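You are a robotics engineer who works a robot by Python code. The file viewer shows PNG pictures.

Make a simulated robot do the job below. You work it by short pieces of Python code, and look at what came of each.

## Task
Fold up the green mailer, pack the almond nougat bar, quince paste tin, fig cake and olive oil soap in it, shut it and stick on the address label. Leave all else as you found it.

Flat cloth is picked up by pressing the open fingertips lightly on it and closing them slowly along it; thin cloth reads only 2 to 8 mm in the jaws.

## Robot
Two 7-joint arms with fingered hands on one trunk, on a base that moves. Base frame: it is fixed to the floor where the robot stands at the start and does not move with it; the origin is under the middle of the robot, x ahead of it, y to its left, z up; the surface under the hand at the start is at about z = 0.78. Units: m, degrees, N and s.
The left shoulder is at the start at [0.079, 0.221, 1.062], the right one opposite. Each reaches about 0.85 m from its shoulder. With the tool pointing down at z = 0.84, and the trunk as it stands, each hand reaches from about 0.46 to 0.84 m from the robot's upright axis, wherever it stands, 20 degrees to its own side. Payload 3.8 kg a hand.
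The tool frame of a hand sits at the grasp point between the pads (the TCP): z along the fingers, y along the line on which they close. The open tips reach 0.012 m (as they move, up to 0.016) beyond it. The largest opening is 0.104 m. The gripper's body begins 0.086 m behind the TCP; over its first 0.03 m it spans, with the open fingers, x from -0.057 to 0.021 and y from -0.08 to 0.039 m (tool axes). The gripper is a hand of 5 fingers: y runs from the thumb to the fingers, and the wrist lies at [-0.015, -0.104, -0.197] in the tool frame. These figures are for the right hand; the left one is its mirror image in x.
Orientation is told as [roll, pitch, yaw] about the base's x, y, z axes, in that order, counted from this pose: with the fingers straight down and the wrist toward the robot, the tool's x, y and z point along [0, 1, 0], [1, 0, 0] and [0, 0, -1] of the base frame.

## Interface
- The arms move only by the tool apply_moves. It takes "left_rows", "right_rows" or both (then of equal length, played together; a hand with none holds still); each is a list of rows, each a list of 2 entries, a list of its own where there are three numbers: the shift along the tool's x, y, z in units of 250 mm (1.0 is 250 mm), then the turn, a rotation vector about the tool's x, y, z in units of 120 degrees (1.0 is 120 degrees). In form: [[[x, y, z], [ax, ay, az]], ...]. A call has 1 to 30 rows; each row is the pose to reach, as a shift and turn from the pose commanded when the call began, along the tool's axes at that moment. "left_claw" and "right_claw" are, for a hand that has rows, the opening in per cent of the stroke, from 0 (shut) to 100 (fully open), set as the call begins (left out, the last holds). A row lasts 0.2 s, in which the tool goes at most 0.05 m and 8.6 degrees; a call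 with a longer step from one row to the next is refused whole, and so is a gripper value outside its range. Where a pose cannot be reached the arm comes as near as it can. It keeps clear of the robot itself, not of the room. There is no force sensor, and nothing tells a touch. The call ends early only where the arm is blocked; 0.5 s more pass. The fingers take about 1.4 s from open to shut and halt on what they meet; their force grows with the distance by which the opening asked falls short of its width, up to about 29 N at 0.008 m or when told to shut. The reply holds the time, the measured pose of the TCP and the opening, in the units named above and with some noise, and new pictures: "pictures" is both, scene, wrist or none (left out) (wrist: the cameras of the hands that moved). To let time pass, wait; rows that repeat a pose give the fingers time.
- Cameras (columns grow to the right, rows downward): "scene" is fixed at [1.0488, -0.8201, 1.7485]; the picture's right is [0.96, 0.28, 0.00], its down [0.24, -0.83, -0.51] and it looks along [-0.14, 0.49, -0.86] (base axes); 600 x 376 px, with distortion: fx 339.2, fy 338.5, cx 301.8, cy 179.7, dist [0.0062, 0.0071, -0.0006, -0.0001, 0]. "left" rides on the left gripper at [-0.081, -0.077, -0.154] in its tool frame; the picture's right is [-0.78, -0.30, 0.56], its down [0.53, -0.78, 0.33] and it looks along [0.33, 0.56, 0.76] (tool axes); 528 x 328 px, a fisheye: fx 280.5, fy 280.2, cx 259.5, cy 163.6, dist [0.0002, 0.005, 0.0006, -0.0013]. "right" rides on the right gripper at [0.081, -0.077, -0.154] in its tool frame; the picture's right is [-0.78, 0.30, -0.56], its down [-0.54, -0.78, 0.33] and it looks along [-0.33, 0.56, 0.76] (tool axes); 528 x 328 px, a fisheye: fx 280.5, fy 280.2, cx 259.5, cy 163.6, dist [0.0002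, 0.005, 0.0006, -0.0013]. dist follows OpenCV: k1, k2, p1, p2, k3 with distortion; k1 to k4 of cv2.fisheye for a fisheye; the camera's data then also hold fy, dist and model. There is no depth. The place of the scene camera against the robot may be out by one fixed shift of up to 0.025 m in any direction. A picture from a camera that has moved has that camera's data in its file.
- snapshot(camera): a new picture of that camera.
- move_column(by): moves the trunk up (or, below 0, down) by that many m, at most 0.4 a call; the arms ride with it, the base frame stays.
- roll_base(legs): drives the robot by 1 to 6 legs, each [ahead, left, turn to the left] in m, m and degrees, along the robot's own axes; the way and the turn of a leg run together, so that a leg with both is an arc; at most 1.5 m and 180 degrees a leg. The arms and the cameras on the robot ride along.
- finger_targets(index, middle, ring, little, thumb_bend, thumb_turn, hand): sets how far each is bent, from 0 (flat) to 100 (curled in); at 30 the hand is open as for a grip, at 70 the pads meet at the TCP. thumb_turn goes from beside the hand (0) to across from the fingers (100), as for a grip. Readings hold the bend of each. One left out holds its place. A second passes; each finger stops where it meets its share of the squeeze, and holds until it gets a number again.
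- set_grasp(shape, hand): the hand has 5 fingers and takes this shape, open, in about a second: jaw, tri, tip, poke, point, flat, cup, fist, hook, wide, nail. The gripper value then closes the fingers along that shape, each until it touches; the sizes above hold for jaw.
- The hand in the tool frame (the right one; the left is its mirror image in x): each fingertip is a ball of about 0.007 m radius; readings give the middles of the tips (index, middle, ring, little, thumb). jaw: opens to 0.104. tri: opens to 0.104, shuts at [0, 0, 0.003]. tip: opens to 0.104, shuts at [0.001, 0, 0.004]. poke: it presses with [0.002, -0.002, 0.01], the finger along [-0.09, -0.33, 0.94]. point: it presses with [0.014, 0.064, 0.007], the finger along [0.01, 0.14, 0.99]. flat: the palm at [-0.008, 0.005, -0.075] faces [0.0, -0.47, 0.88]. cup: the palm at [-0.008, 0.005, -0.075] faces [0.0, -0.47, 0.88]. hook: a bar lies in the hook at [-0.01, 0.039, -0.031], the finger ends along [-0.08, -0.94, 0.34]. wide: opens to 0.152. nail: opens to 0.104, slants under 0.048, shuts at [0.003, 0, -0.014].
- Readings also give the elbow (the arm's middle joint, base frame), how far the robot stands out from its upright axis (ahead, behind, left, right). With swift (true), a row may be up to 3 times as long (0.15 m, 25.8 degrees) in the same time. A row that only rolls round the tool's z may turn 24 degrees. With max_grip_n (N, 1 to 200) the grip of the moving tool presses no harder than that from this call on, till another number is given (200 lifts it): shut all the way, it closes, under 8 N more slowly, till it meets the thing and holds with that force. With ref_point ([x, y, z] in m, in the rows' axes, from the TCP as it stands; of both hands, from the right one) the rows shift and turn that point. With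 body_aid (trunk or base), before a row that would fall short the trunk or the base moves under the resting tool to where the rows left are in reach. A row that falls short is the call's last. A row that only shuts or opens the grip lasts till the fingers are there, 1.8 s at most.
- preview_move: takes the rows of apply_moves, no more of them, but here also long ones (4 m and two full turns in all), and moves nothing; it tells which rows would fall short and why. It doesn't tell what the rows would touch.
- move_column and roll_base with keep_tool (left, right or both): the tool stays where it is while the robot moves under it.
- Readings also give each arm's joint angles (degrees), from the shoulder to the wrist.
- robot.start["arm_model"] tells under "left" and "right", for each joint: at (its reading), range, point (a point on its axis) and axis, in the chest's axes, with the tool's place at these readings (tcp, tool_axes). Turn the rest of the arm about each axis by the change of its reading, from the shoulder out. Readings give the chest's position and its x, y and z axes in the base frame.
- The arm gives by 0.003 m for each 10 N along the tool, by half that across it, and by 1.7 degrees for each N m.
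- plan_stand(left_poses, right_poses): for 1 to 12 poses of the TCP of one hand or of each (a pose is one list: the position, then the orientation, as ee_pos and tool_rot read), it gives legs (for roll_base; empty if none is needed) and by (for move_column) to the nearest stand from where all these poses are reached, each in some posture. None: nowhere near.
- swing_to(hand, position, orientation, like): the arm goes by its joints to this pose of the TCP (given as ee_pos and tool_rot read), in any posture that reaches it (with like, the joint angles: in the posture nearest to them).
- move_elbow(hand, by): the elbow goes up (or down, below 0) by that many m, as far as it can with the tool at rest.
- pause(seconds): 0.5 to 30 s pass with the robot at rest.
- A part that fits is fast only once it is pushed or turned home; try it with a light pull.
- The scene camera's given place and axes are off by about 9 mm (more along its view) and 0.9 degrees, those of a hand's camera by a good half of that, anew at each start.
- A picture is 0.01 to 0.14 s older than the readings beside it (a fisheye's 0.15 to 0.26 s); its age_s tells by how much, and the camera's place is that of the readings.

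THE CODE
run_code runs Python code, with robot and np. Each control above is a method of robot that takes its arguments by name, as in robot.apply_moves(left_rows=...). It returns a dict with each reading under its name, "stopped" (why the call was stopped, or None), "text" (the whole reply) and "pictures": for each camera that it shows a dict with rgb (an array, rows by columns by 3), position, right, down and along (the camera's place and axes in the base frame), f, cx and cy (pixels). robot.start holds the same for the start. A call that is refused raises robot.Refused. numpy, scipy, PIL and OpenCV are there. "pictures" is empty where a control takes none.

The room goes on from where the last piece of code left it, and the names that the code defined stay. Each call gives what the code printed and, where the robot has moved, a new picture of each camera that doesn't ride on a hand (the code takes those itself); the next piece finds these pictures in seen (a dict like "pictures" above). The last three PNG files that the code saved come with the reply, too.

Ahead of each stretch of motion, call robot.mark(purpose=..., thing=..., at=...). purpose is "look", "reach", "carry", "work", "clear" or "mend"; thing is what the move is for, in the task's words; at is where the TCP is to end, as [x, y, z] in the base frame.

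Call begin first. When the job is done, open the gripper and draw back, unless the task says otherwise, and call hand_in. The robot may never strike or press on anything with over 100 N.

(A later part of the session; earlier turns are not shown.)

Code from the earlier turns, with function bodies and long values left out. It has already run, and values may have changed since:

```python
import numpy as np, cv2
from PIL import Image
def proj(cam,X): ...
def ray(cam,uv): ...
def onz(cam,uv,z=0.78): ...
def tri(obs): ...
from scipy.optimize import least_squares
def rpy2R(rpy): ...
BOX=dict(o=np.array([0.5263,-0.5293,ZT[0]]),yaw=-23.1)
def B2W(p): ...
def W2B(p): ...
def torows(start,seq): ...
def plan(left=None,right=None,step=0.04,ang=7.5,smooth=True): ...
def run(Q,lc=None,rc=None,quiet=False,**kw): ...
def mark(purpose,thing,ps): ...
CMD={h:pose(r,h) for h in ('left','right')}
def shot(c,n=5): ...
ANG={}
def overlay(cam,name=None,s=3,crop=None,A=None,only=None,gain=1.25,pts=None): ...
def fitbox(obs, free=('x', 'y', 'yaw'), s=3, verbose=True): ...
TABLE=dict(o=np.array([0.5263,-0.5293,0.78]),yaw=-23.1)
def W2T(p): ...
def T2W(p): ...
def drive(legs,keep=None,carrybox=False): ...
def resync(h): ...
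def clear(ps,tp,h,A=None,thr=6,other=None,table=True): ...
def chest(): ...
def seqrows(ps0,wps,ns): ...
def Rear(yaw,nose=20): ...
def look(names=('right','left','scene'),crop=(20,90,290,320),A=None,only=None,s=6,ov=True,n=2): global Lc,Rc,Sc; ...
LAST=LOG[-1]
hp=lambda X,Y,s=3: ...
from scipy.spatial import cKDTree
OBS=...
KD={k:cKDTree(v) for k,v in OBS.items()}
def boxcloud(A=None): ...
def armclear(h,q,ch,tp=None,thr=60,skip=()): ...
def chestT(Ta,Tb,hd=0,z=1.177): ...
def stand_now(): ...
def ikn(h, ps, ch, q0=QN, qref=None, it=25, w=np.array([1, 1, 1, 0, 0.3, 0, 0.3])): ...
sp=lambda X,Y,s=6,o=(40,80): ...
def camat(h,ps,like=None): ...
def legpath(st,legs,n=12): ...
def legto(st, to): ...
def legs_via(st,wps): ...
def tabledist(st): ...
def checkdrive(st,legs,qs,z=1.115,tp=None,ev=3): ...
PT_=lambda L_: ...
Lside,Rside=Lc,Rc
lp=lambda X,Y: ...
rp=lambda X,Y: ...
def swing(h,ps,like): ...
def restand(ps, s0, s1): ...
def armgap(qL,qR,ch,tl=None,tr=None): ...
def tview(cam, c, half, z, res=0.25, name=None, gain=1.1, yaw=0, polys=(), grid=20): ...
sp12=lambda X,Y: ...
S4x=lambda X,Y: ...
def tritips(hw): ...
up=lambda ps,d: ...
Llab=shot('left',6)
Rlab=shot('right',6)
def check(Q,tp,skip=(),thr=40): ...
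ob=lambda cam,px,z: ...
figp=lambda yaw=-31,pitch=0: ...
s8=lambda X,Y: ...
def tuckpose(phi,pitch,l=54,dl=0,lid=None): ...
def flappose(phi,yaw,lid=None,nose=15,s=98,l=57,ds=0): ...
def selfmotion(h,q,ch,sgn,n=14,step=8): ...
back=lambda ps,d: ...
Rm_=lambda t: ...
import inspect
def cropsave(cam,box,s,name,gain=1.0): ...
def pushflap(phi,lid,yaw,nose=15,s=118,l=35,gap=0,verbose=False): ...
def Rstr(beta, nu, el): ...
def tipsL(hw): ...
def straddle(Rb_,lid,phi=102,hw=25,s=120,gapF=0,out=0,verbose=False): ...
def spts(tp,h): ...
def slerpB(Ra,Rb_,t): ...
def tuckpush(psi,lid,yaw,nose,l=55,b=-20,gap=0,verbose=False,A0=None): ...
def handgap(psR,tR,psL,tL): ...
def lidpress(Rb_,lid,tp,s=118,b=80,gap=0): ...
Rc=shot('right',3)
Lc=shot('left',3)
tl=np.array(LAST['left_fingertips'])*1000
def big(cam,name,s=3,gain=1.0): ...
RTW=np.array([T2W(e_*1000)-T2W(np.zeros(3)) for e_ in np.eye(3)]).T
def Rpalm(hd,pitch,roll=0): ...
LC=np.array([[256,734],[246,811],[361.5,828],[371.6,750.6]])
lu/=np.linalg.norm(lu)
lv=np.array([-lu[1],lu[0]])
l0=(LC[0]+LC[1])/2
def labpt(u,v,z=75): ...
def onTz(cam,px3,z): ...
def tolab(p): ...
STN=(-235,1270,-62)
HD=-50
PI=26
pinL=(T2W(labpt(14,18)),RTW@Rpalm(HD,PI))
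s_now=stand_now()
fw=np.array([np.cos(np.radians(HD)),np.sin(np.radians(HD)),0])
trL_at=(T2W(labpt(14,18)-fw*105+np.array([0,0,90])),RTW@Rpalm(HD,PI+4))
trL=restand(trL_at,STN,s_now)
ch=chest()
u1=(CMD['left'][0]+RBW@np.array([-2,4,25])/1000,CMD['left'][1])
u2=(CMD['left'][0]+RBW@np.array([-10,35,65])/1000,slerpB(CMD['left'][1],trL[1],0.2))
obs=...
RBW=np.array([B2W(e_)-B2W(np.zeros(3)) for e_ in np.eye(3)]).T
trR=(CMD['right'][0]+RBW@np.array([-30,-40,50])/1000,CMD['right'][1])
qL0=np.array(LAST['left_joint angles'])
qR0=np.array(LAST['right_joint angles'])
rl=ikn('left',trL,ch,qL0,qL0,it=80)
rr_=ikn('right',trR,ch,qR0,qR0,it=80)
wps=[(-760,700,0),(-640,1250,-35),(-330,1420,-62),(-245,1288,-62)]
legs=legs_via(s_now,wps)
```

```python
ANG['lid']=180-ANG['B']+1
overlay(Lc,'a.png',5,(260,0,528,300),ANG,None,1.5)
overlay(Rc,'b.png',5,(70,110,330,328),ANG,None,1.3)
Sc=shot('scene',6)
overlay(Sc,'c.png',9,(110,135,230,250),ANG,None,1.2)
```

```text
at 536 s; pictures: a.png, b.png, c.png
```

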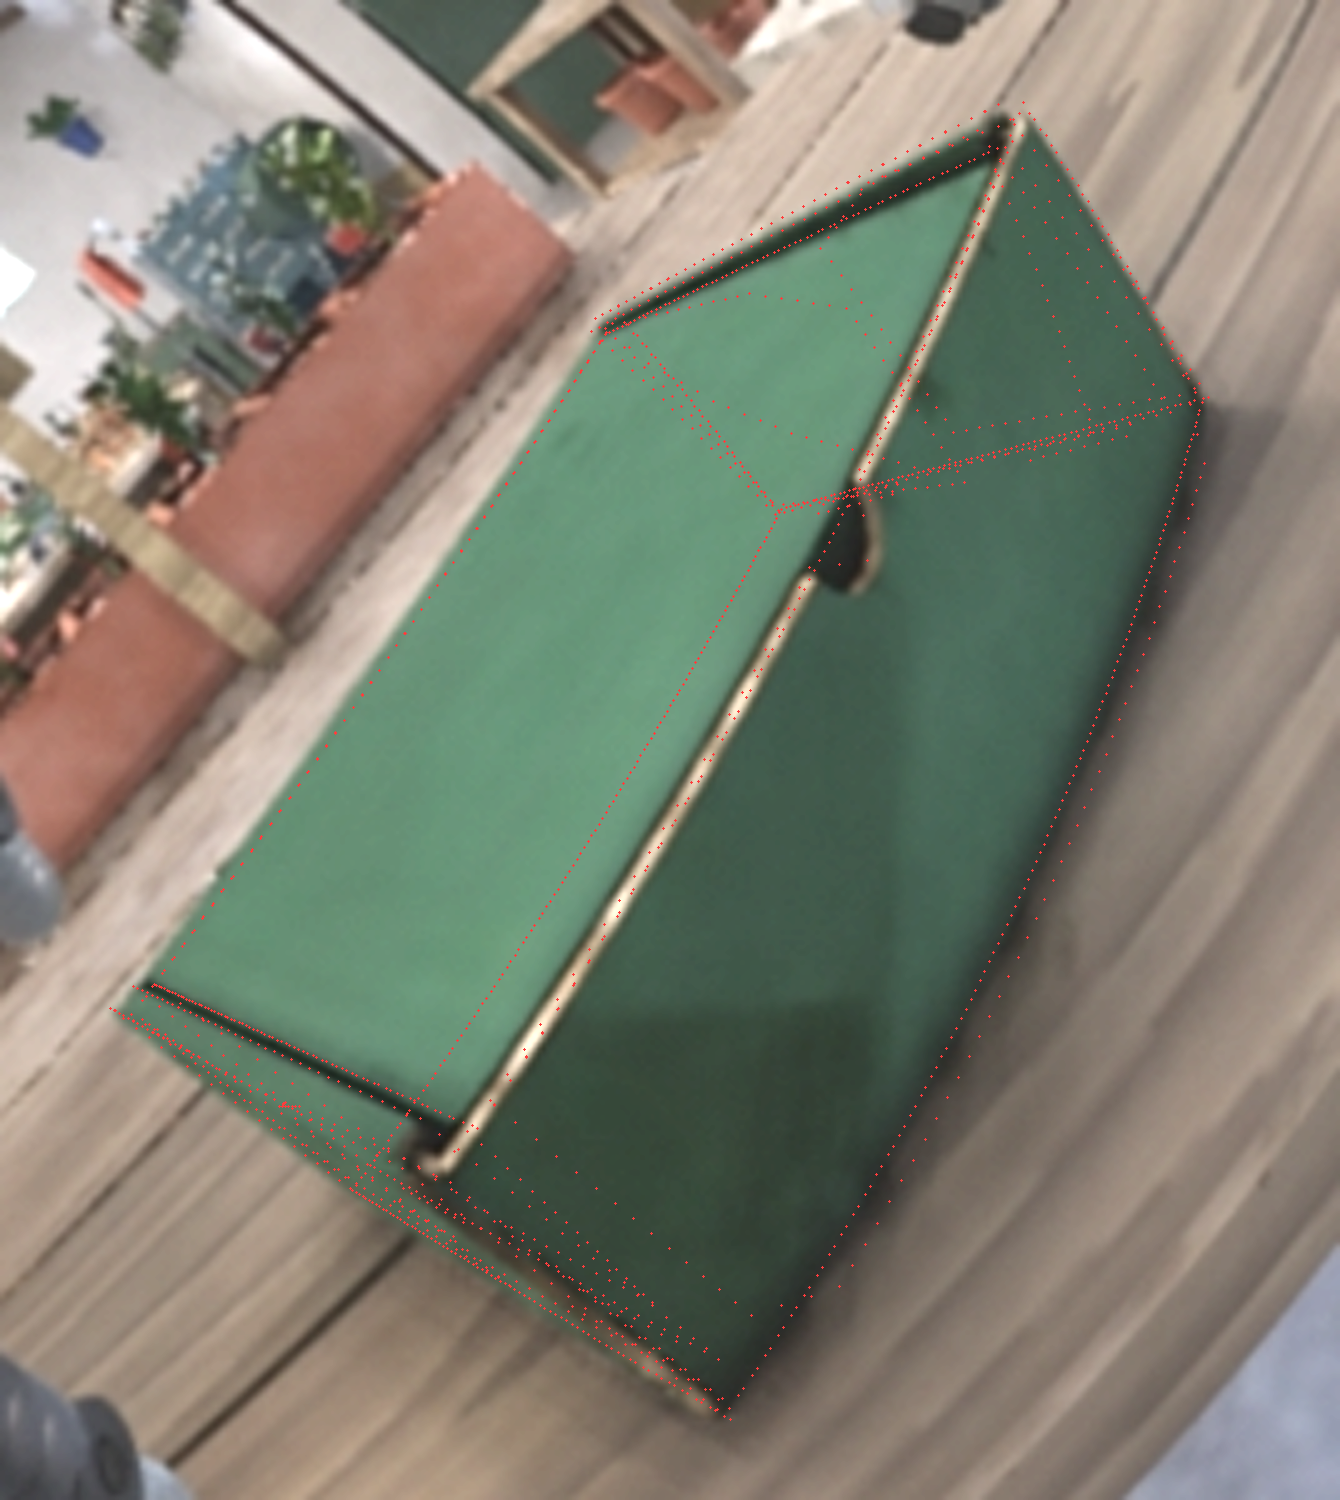

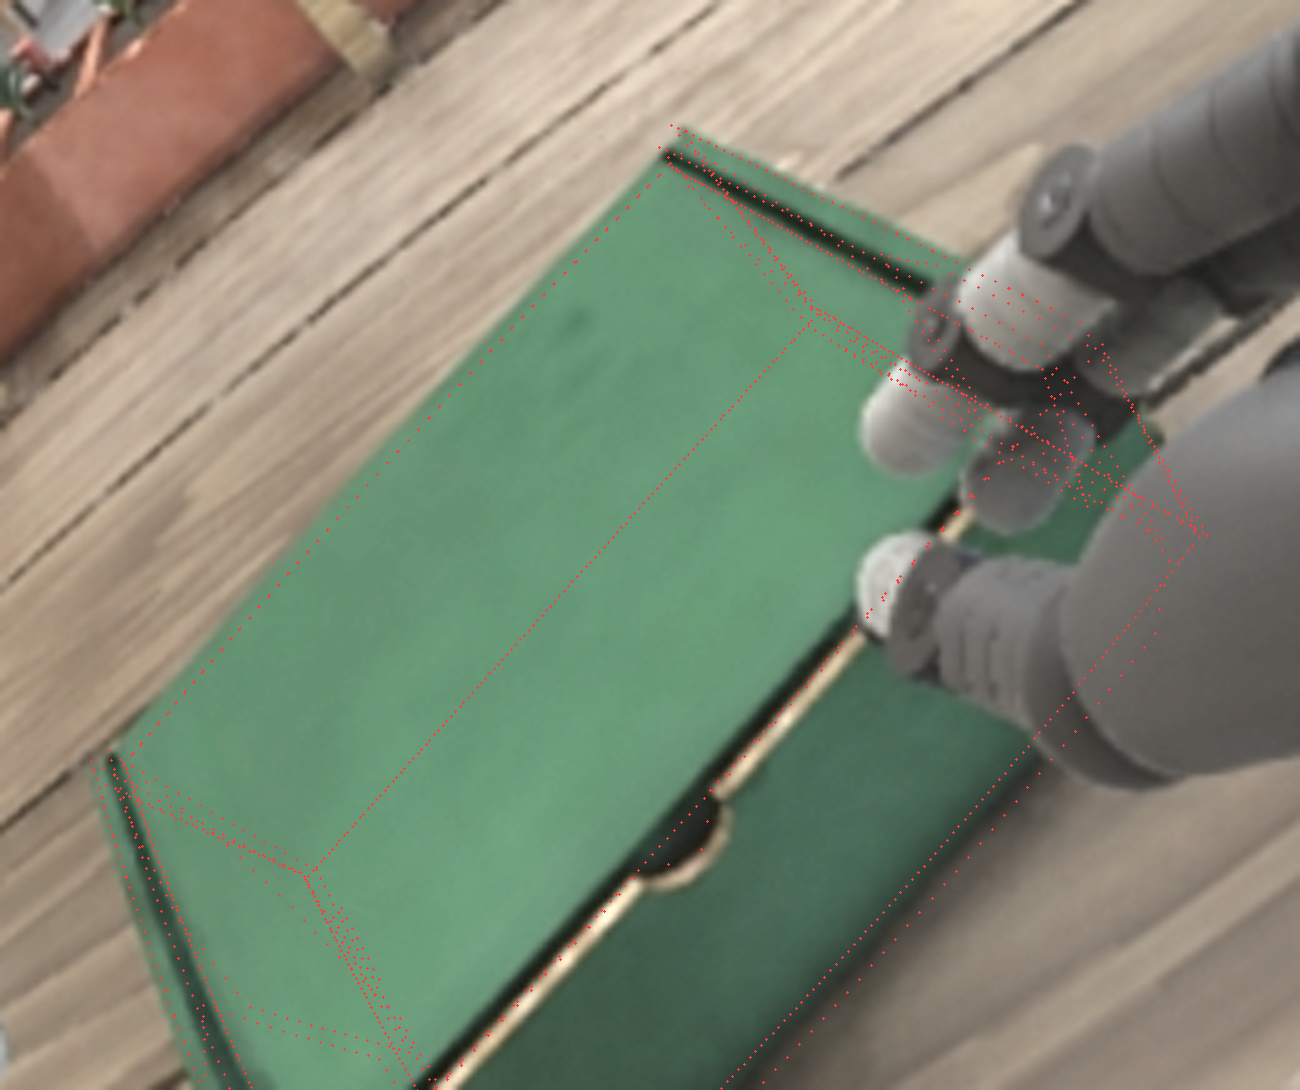

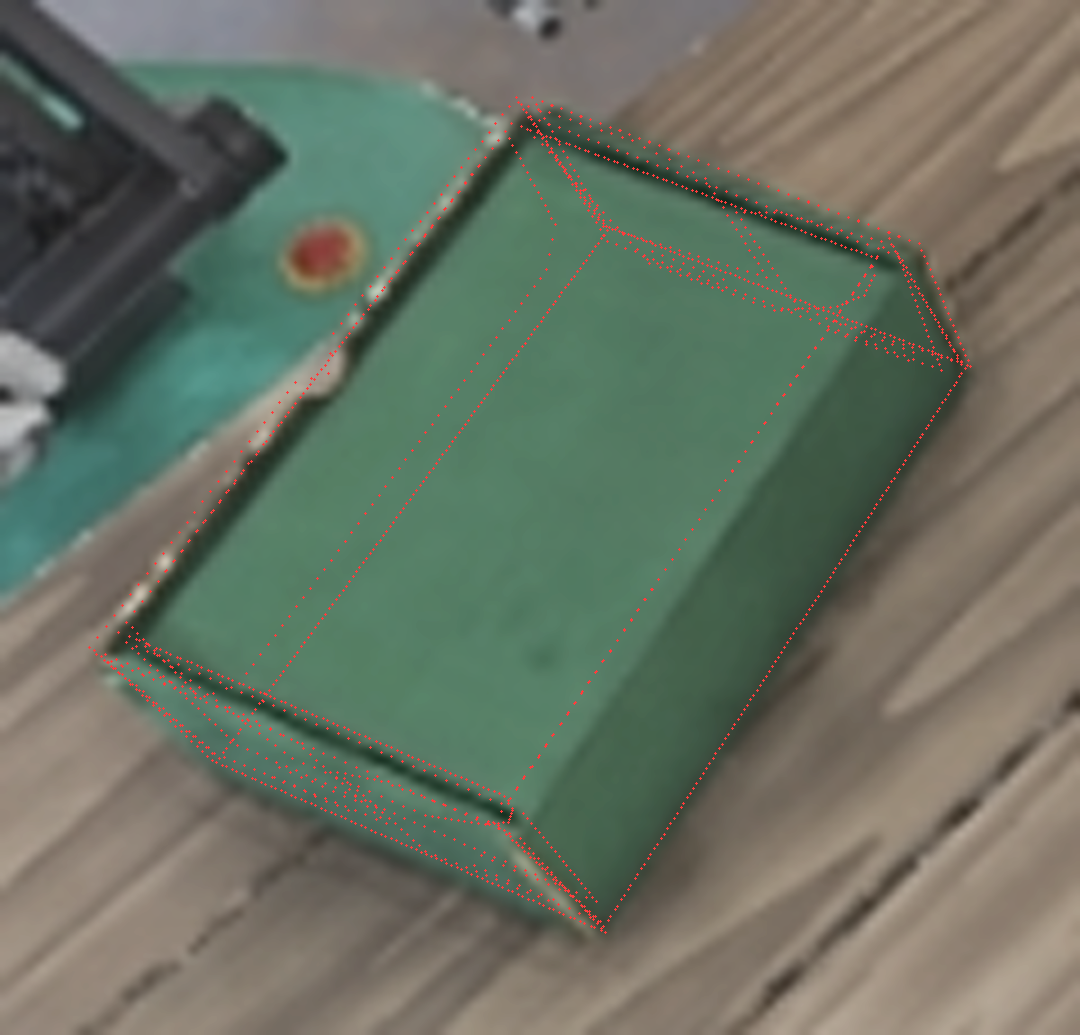

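```python
ANG.update(B=89.5,lid=92,F=85)
KD['box']=cKDTree(boxcloud())
wps=[(-790,620,5),(-640,1230,-35),(-330,1420,-62),(-245,1288,-62)]
legs=legs_via(s_now,wps); print(np.round(legs,3))
checkdrive(s_now,legs,{'left':np.array(rl[2]),'right':np.array(rr_[2])},tp=tritips(22),ev=2)
```

```text
[[  0.024   0.612  -3.9  ]
 [ -0.013   0.641 -40.   ]
 [  0.064   0.361 -27.   ]
 [  0.156   0.013   0.   ]]
[-751.  111.    8.] (290, 1520) [{}, {}]
[-761.  213.    8.] (300, 1419) [{}, {'box': (np.str_('m3'), 87)}]
[-770.  314.    7.] (310, 1317) [{}, {'box': (np.str_('m2'), 87)}]
[-778.  416.    6.] (318, 1215) [{}, {}]
[-784.  518.    6.] (325, 1113) [{}, {}]
[-790.  620.    5.] (330, 1011) [{}, {}]
[-795.  727.   -2.] (336, 903) [{}, {}]
[-788.  833.   -8.] (328, 795) [{}, {}]
[-769.  938.  -15.] (304, 687) [{}, {}]
[-737. 1040.  -22.] (284, 581) [{}, {}]
[-694. 1138.  -28.] (269, 478) [{}, {}]
[-640. 1230.  -35.] (264, 379) [{}, {}]
[-595. 1272.  -39.] (253, 334) [{}, {}]
[-547. 1309.  -44.] (244, 290) [{}, {}]
[-496. 1343.  -49.] (237, 252) [{}, {}]
[-443. 1373.  -53.] (232, 218) [{}, {}]
[-387. 1399.  -58.] (231, 188) [{}, {}]
[-330. 1420.  -62.] (232, 163) [{}, {}]
[-316. 1398.  -62.] (207, 185) [{}, {}]
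[-302. 1376.  -62.] (181, 207) [{}, {}]
[-288. 1354.  -62.] (156, 229) [{}, {}]
[-273. 1332.  -62.] (131, 251) [{}, {}]
[-259. 1310.  -62.] (107, 273) [{'stand': (np.str_('cam'), 80)}, {}]
[-245. 1288.  -62.] (84, 295) [{'stand': (np.str_('cam'), 59)}, {}]
at 536 s; pictures: none, as the robot has not moved
```

```python
wps=[(-790,620,5),(-650,1220,-30),(-250,1335,-62)]
legs=legs_via(s_now,wps); print(np.round(legs,3))
checkdrive(s_now,legs[1:] if False else legs,{'left':np.array(rl[2]),'right':np.array(rr_[2])},tp=tritips(22),ev=2)
c_=chestT(-250,1335,-62,1.115)
res=ikn('left',pinL,c_,np.array(rl[2]),np.array(rl[2]),it=80); print(res,armclear('left',np.array(res[2]),c_,tritips(22),thr=70))
Q=plan(left=[trL],right=[trR]); print(len(Q['left']))
pv=robot.preview_move(left_rows=torows(CMD['left'],Q['left']),right_rows=torows(CMD['right'],Q['right'])); print(pv['text'][:100])
```

```text
[[  0.024   0.612  -3.9  ]
 [  0.007   0.626 -35.   ]
 [  0.198   0.372 -32.   ]]
[-751.  111.    8.] (290, 1520) [{}, {}]
[-761.  213.    8.] (300, 1419) [{}, {'box': (np.str_('m3'), 87)}]
[-770.  314.    7.] (310, 1317) [{}, {'box': (np.str_('m2'), 87)}]
[-778.  416.    6.] (318, 1215) [{}, {}]
[-784.  518.    6.] (325, 1113) [{}, {}]
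[-790.  620.    5.] (330, 1011) [{}, {}]
[-793.  724.   -1.] (334, 906) [{}, {}]
[-785.  828.   -7.] (324, 801) [{}, {}]
[-766.  931.  -12.] (303, 696) [{}, {}]
[-737. 1031.  -18.] (283, 593) [{}, {}]
[-698. 1128.  -24.] (272, 492) [{}, {}]
[-650. 1220.  -30.] (267, 394) [{}, {}]
[-589. 1255.  -35.] (238, 354) [{}, {}]
[-525. 1283.  -41.] (209, 320) [{}, {}]
[-458. 1306.  -46.] (183, 292) [{}, {}]
[-390. 1322.  -51.] (162, 270) [{}, {}]
[-320. 1332.  -57.] (142, 256) [{}, {}]
[-250. 1335.  -62.] (130, 248) [{}, {}]
(0, 0, [55, 34, -67, 81, -56, -59, 111]) ({'stand': (np.str_('cam'), 45), 'disp': (np.str_('t2'), 6), 'table': (np.str_('fore'), 25)}, [187, 1284, 152])
5
every row is in reach
left fingertips at the last pose, as now bent (base frame): [[0.45, -0.188, 0.
at 536 s; pictures: scene
```

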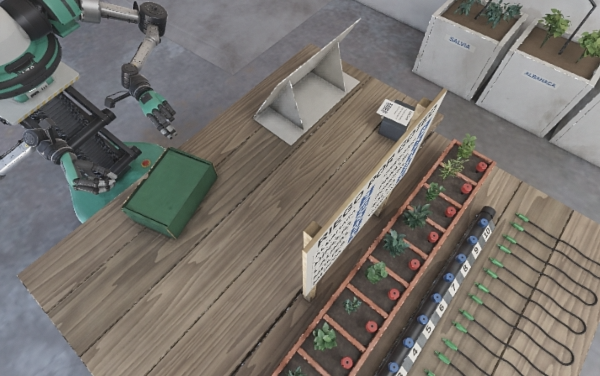

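```python
wps=[(-715,620,3),(-600,1180,-30),(-250,1335,-62)]
legs=legs_via(s_now,wps); print(np.round(legs,3))
import io,contextlib
buf=io.StringIO()
with contextlib.redirect_stdout(buf):
    checkdrive(s_now,legs,{'left':np.array(rl[2]),'right':np.array(rr_[2])},tp=tritips(22),ev=2)
print('\n'.join(l_ for l_ in buf.getvalue().split('\n') if '[{}, {}]' not in l_))
Q=plan(left=[trL],right=[trR],ang=6.5)
mark('reach','address label',pinL)
r=run(Q,lc=32)
```

```text
[[  0.088   0.605  -5.9  ]
 [ -0.019   0.579 -33.   ]
 [  0.133   0.364 -32.   ]]
[-740.  111.    8.] (279, 1520) [{}, {'box': (np.str_('m3'), 90)}]
[-738.  213.    7.] (278, 1418) [{}, {'box': (np.str_('m3'), 84)}]
[-735.  315.    6.] (275, 1316) [{}, {'box': (np.str_('l1'), 80)}]

MSG ["left joints allow a turn about the tool's z of: [310.0, -140.0]", "right joints allow a turn about the tool's z of: [70.0, -350.0]"]
left tcp [-99.4 251.1 162.4] err [-1.1 -0.5 -0.8] [ 0.3 -0.4 -0.1] w 0.0321 bend [57.0, 57.0, 95.0, 96.0, 58.0, 100.0] q [37.4, 54.6, -55.3, 130.3, -44.8, -74.8, 87.4]
   tips [[-84.0, 243.3, 180.1], [-84.8, 260.8, 180.5], [-152.7, 272.7, 184.5], [-159.0, 283.7, 186.5], [-108.6, 251.1, 139.3]]
right tcp [-158.9 -109.9  187.2] err [-0.4  0.2  0.4] [-0.1  0.   0.1] w 0.0056 bend [67.0, 67.0, 95.0, 96.0, 68.0, 100.0] q [23.1, 38.4, -20.8, 137.3, -1.9, -77.2, 117.6]
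   tips [[-147.7, -115.7, 193.8], [-154.9, -119.5, 177.2], [-216.9, -130.4, 191.5], [-227.5, -134.4, 185.4], [-161.1, -98.7, 185.3]]
at 538 s; pictures: scene
```

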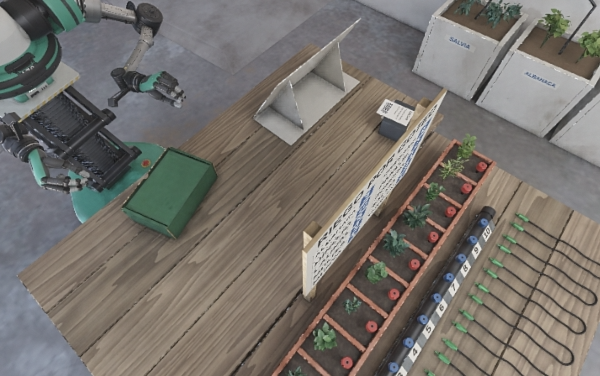

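```python
r=drive(legs)
print(LAST['stopped'],stand_now())
Lc=shot('left',3);Rc=shot('right',2)
def labpoly(z=75): return [T2W(np.r_[c_,z]) for c_ in LC]
def drawpts(cam,name,pts,s=3,crop=None,gain=1.0,lines=True,extra=None):
    im=np.clip(np.asarray(cam['rgb'],float)*gain,0,255).astype(np.uint8)
    x0,y0,x1,y1=crop if crop else (0,0,im.shape[1],im.shape[0])
    im=cv2.resize(im[y0:y1,x0:x1],None,fx=s,fy=s,interpolation=cv2.INTER_CUBIC)
    def dot(P_,col):
        uv_=proj(cam,np.array(P_)); 
        for u_ in np.atleast_2d(uv_):
            if np.all(np.isfinite(u_)): cv2.circle(im,(int(round((u_[0]-x0+.5)*s-.5)),int(round((u_[1]-y0+.5)*s-.5))),1,col,-1)
    for poly in pts:
        poly=np.array(poly)
        for i in range(len(poly)):
            a_,b_=poly[i],poly[(i+1)%len(poly)]
            n_=max(2,int(np.linalg.norm(b_-a_)/0.006))
            dot([a_+(b_-a_)*t_ for t_ in np.linspace(0,1,n_)],(255,0,0))
    if extra is not None: dot(extra,(0,0,255))
    Image.fromarray(im).save(name)
DISP=[T2W(labpt(u_,v_,73)) for u_,v_ in ((37,-55),(142,-55),(142,55),(37,55))]
drawpts(Lc,'a.png',[labpoly(),DISP]); drawpts(Rc,'b.png',[labpoly(),DISP])
```

```text
base [  0.8033   0.7723 -85.3   ] T [-256. 1306.    2.] None
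left tcp [466.  726.9 163. ] err [ 2.8 -1.9 -0.2] [-0.3 -0.4 -0.2] w 0.0321 bend [57.0, 57.0, 95.0, 96.0, 58.0, 100.0] q [37.4, 54.4, -55.3, 130.2, -44.8, -74.8, 87.3]
   tips [[463.1, 710.8, 180.4], [479.4, 717.2, 180.9], [468.7, 785.3, 184.9], [477.1, 794.8, 186.8], [462.5, 736.5, 139.7]]
right tcp [105.4 666.7 186.9] err [ 3.9 -1.9  0.1] [-0.   0.1  0. ] w 0.0056 bend [67.0, 67.0, 95.0, 96.0, 68.0, 100.0] q [23.0, 38.5, -20.7, 137.3, -1.9, -77.2, 117.6]
   tips [[102.7, 655.3, 193.6], [96.7, 660.9, 177.0], [66.5, 716.1, 191.4], [59.3, 724.9, 185.3], [114.5, 673.4, 185.1]]
None (np.float64(-255.87543621307435), np.float64(1305.9170422131604), -62.199999999999996)
at 548 s; pictures: scene, a.png, b.png
```

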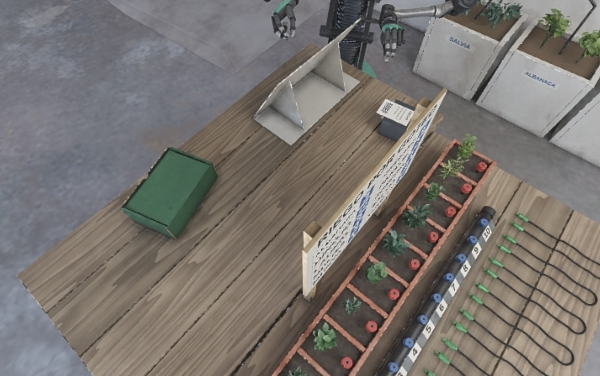

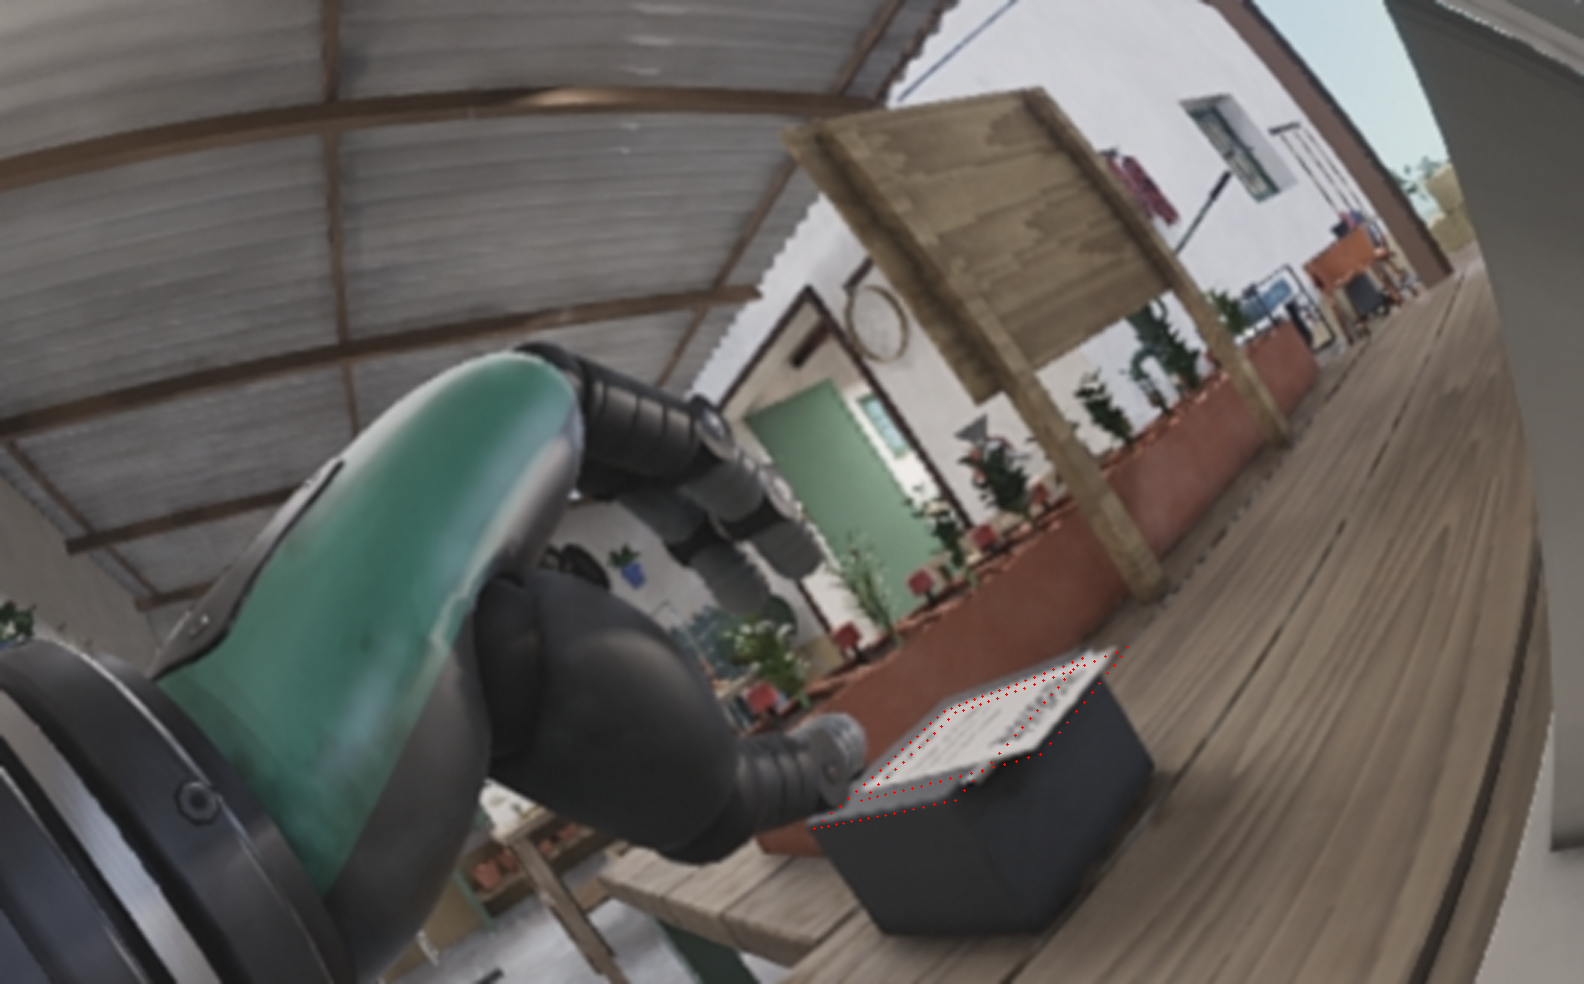

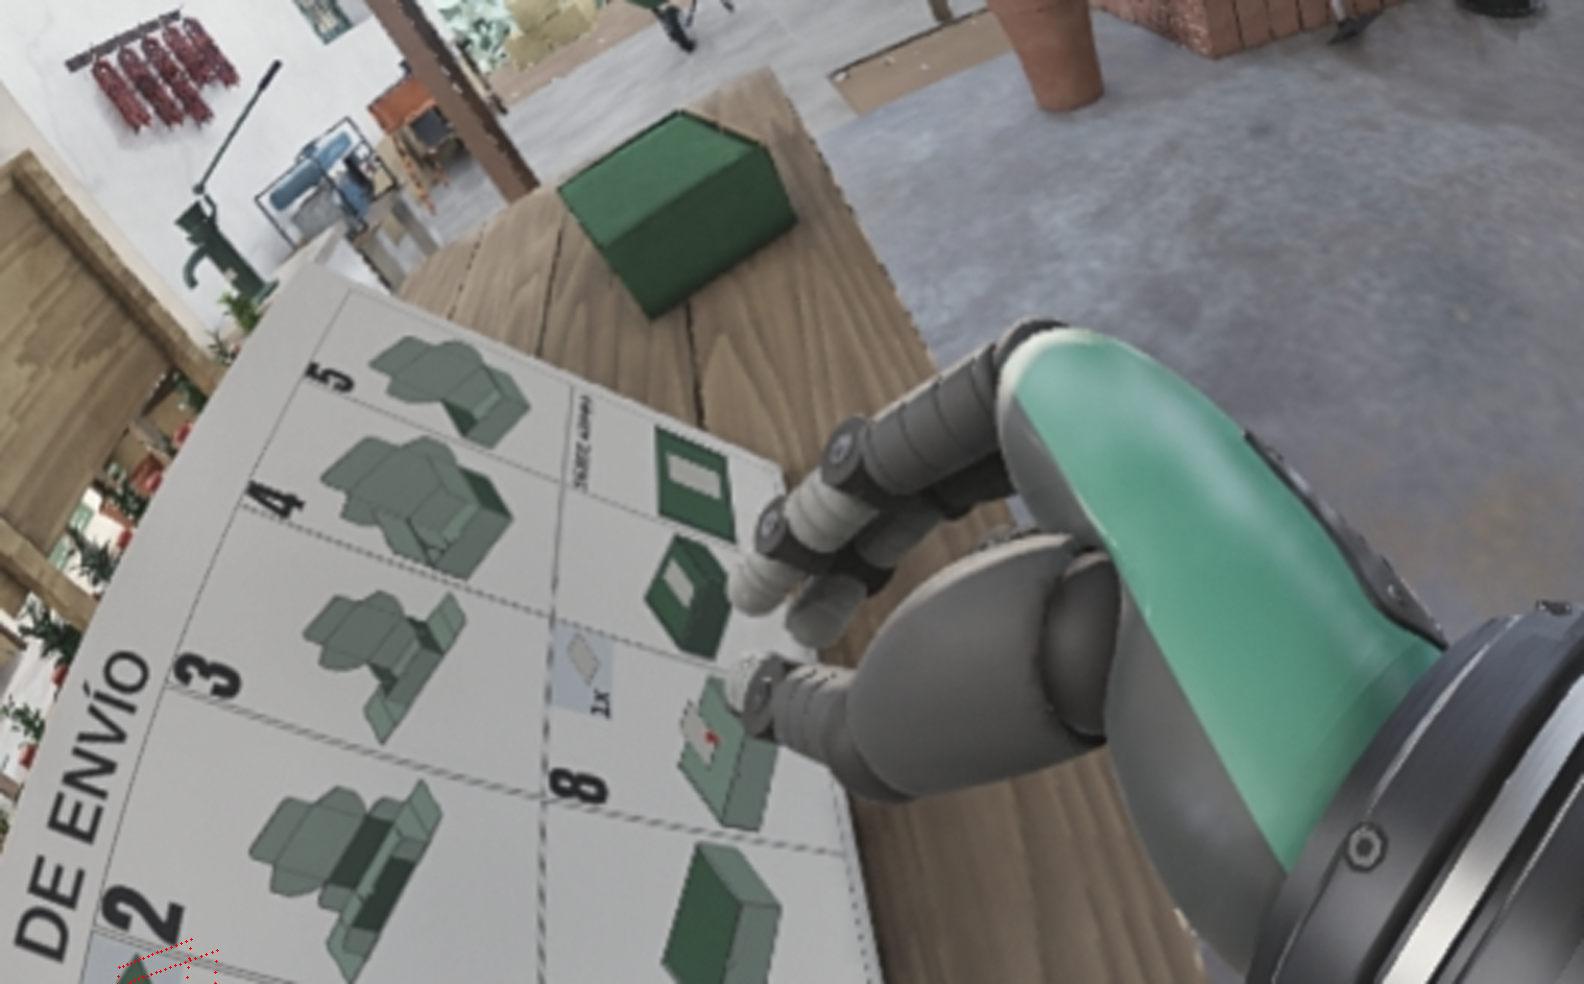

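```python
Lc=shot('left',6); Lpre=Lc
drawpts(Lc,'a.png',[],s=12,crop=(265,200,395,290),gain=1.3)
drawpts(Rlab,'b.png',[],s=12,crop=(70,200,195,310),gain=1.1)
drawpts(Rside,'c.png',[],s=12,crop=(100,95,210,195),gain=1.1)
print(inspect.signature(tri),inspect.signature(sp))
```

```text
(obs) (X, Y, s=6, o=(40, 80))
at 548 s; pictures: a.png, b.png, c.png
```

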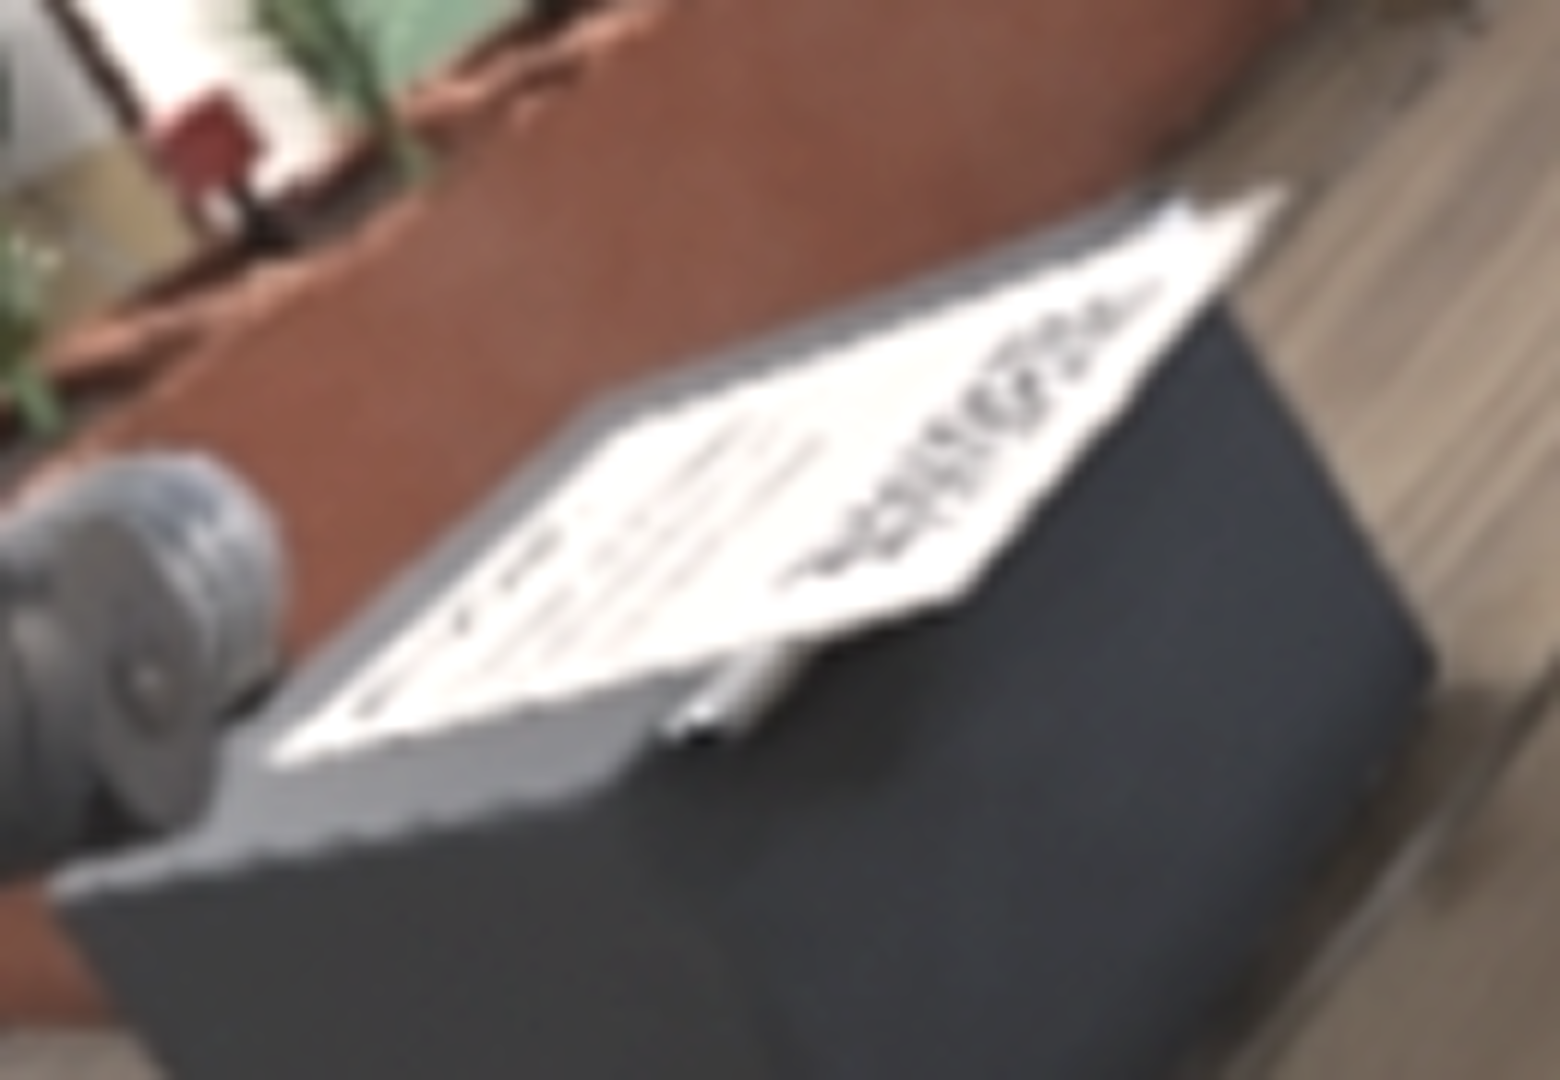

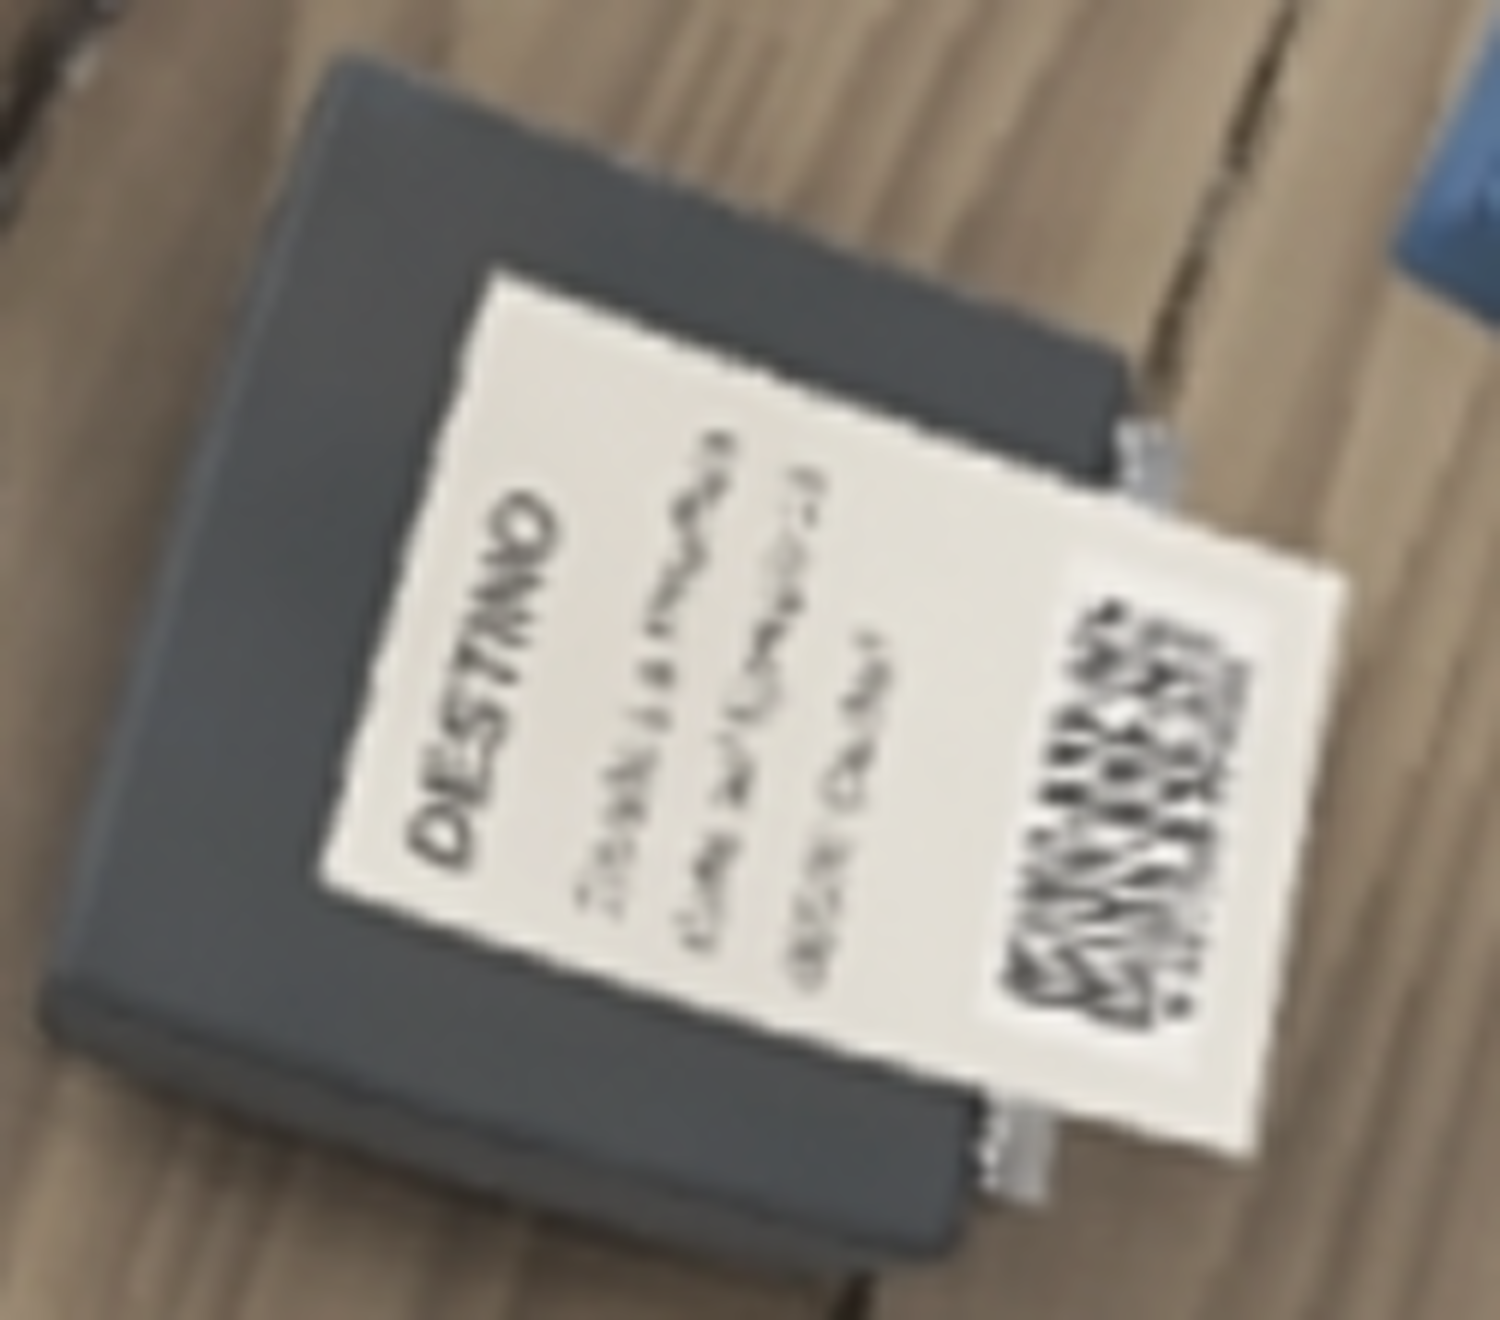

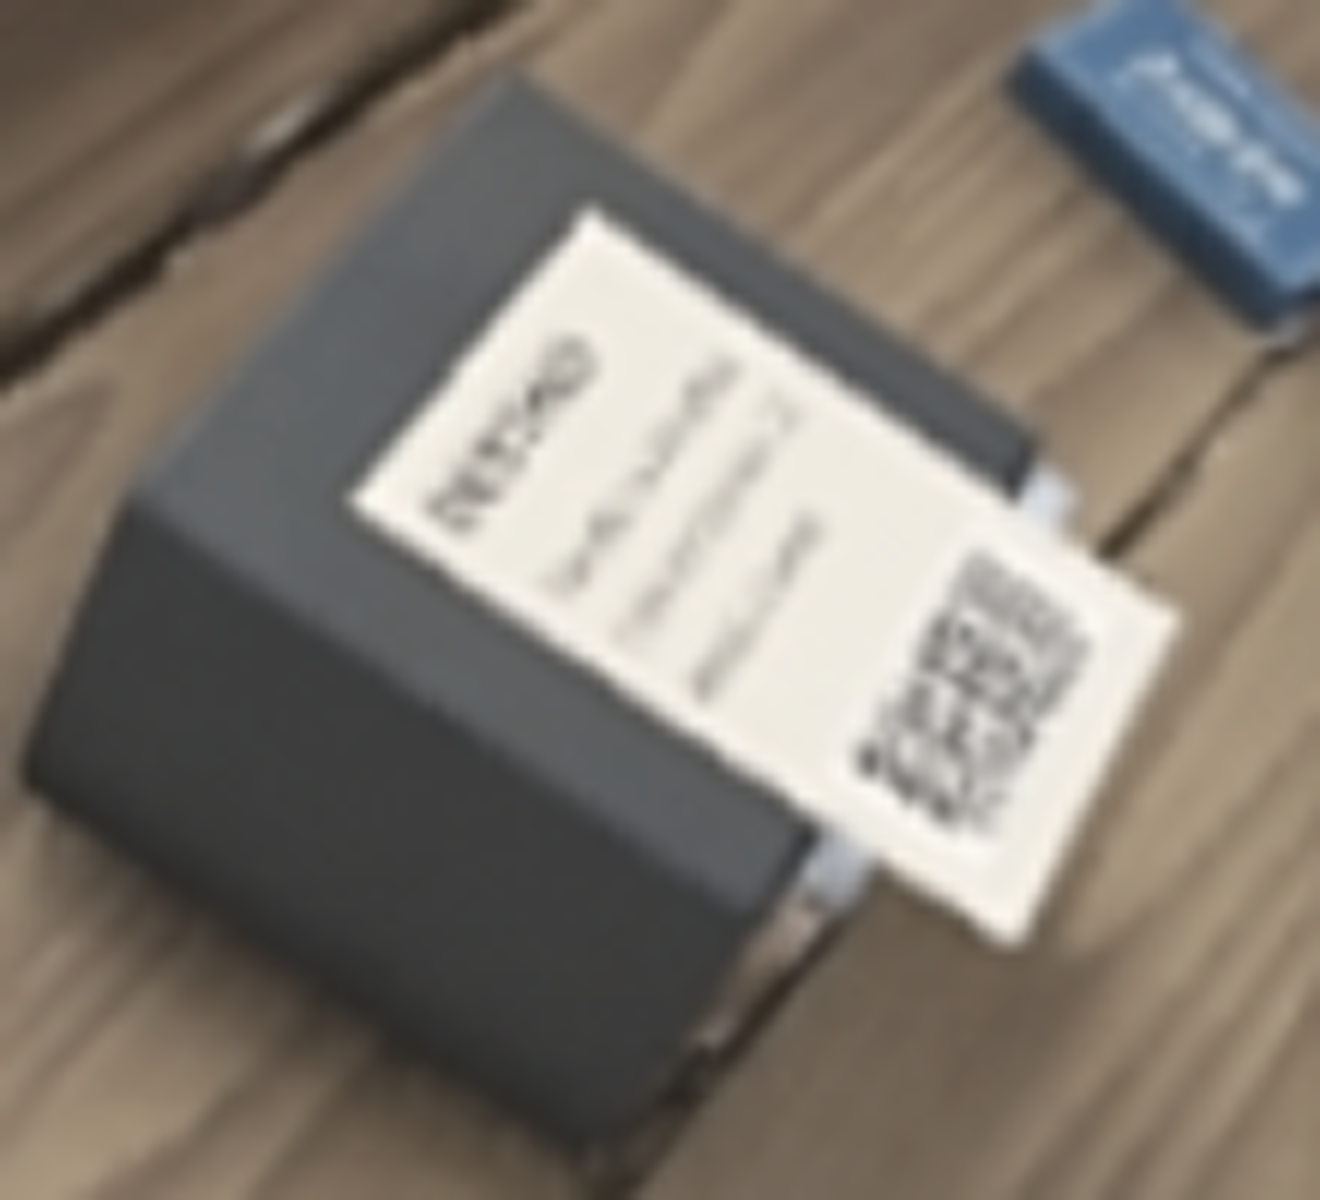

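```python
def pxs(X,Y,s,o): return np.array([(X+.5)/s-.5+o[0],(Y+.5)/s-.5+o[1]])
cL=[(1290,182),(962,597),(262,770),(620,432)]; cR=[(1352,575),(1254,1163),(316,880),(494,266)]; cS=[(1184,615),(1018,950),(345,500),(590,200)]
def tri2(obs):
    def f(X): return np.concatenate([np.ravel(proj(c_,X/1000))-p_ for c_,p_ in obs])
    s_=least_squares(f,T2W(labpt(50,0))*1000); return s_.x/1000,np.round(s_.fun,1)
LW=[]
for i in range(4):
    X_,e_=tri2([(Lpre,pxs(*cL[i],12,(265,200))),(Rlab,pxs(*cR[i],12,(70,200))),(Rside,pxs(*cS[i],12,(100,95)))])
    LW.append(X_); print(np.round(W2T(X_),1),tolab(W2T(X_)),e_)
LW=np.array(LW)
print([round(1000*np.linalg.norm(LW[i]-LW[(i+1)%4]),1) for i in range(4)])
print('TCP',np.round(W2T(np.array(LAST['left_ee_pos'])),1), 'cam',np.round(W2T(np.array(Lpre['position'])),1))
```

```text
[256.9 738.6  78.4] [  1.  -34.4  78.4] [-0.2  0.7  0.8 -0.1 -0.  -0.6]
[245.7 813.9  77.4] [ 0.7 41.8 77.4] [-0.8  1.4  1.4 -0.9  0.4 -0.7]
[361.2 829.   77.5] [117.2  40.   77.5] [-1.   1.6  1.1 -0.7  0.4 -0.8]
[371.5 753.4  78.7] [116.5 -36.3  78.7] [-0.4  0.7  0.7 -0.3 -0.1 -0.4]
[np.float64(76.2), np.float64(116.5), np.float64(76.3), np.float64(115.6)]
TCP [175.8 906.2 164.8] cam [  3.9 989.1 174.1]
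at 548 s; pictures: none, as the robot has not moved
```

```python
LC=np.array([W2T(x_)[:2] for x_ in LW]); ZL=77.8
lu=((LC[2]+LC[3])-(LC[0]+LC[1]))/2; lu/=np.linalg.norm(lu); lv=np.array([-lu[1],lu[0]]); l0=(LC[0]+LC[1])/2
HD=-50;PI=25; fw=np.array([np.cos(np.radians(HD)),np.sin(np.radians(HD)),0])
pinT=labpt(15,19,ZL+1.4)-fw*3
pinL=(T2W(pinT),RTW@Rpalm(HD,PI)); preL=(T2W(pinT-fw*45+np.array([0,0,1])),RTW@Rpalm(HD,PI))
midL=(T2W(pinT-fw*80+np.array([0,0,22])),RTW@Rpalm(HD,PI+1.5))
resync('left');resync('right'); ch=chest()
OBS['disp']=np.array([labpt(u_,v_,z_) for u_ in np.arange(28,143,6) for v_ in np.arange(-55,56,6.1) for z_ in ((76,) if u_<37 else np.arange(4,77,8)) if (u_<44 or abs(v_)>50 or z_>70)]); KD['disp']=cKDTree(OBS['disp'])
QL=seqrows(CMD['left'],[midL,preL],[4,3]); q=np.array(LAST['left_joint angles'])
for p_ in QL+[pinL]:
    res=ikn('left',p_,ch,q,q,it=40); q=np.array(res[2]); print(np.round(W2T(p_[0])),res,armclear('left',q,ch,tritips(24),thr=60))
pv=robot.preview_move(left_rows=torows(CMD['left'],QL+[pinL])); print(pv['text'][:100])
```

```text
[184. 895. 149.] (0, 0, [37, 53, -56, 125, -48, -72, 90]) ({}, [212, 1366, 160])
[193. 884. 133.] (0, 0, [37, 51, -57, 121, -50, -70, 93]) ({}, [207, 1360, 153])
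[202. 872. 117.] (0, 0, [38, 49, -57, 116, -53, -69, 96]) ({'stand': (np.str_('cam'), 59)}, [204, 1351, 148])
[210. 861. 101.] (0, 0, [38, 47, -58, 110, -56, -67, 99]) ({'disp': (np.str_('m3'), 56)}, [198, 1345, 141])
[218. 852.  94.] (0, 0, [39, 45, -58, 107, -58, -65, 101]) ({'disp': (np.str_('m3'), 55), 'table': (np.str_('wrist'), 59)}, [195, 1336, 137])
[225. 843.  87.] (0, 0, [39, 44, -58, 103, -59, -64, 103]) ({'disp': (np.str_('m3'), 33), 'table': (np.str_('wrist'), 41)}, [192, 1333, 135])
[233. 834.  80.] (0, 0, [40, 42, -58, 100, -61, -62, 105]) ({'disp': (np.str_('m3'), 36), 'table': (np.str_('wrist'), 34)}, [188, 1323, 131])
[262. 799.  79.] (0, 0, [44, 38, -56, 90, -61, -57, 108]) ({'stand': (np.str_('cam'), 53), 'disp': (np.str_('r2'), 14), 'table': (np.str_('fore'), 24)}, [183, 1298, 132])
every row is in reach
left fingertips at the last pose, as now bent (base frame): [[1.077, 0.088, 0.
at 548 s; pictures: scene
```

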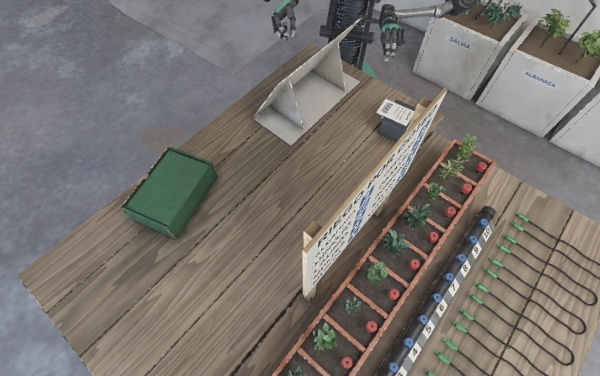

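```python
mark('reach','address label',pinL)
r=run({'left':QL},quiet=True)
def repT(h):
    p=np.array(LAST[h+'_ee_pos']); R_=rpy2R(LAST[h+'_tool_rot']) if False else CMD[h][1]
    t=np.array(LAST[h+'_fingertips'])
    print(h,'TCP',np.round(W2T(p),1),'cmd',np.round(W2T(CMD[h][0]),1),'q',LAST[h+'_joint angles'],'w',LAST[h+'_grip_width'],'bend',LAST[h+'_bend'],LAST['stopped'])
    print('   tips(lab)',[tolab(W2T(p+R_@t_)).tolist() for t_ in t[[0,1,4]]])
repT('left'); print(armclear('left',np.array(LAST['left_joint angles']),chest(),tritips(24),thr=60))
Lc=shot('left',4)
drawpts(Lc,'a.png',[LW],s=3); drawpts(Lc,'b.png',[LW],s=10,crop=(220,150,370,280),gain=1.3)
```

```text
MSG ["left joints allow a turn about the tool's z of: [120.0, -160.0]"]
left TCP [233.3 834.   79.1] cmd [232.9 833.8  80.2] q [40.4, 43.0, -58.9, 99.6, -60.3, -62.8, 105.7] w 0.0321 bend [57.0, 57.0, 95.0, 96.0, 58.0, 100.0] None
   tips(lab) [[-10.6, 43.7, 97.8], [4.3, 52.9, 98.3], [-14.1, 66.0, 55.3]]
({'disp': (np.str_('m3'), 25), 'table': (np.str_('wrist'), 32)}, [191, 1326, 135])
at 549 s; pictures: scene, a.png, b.png
```

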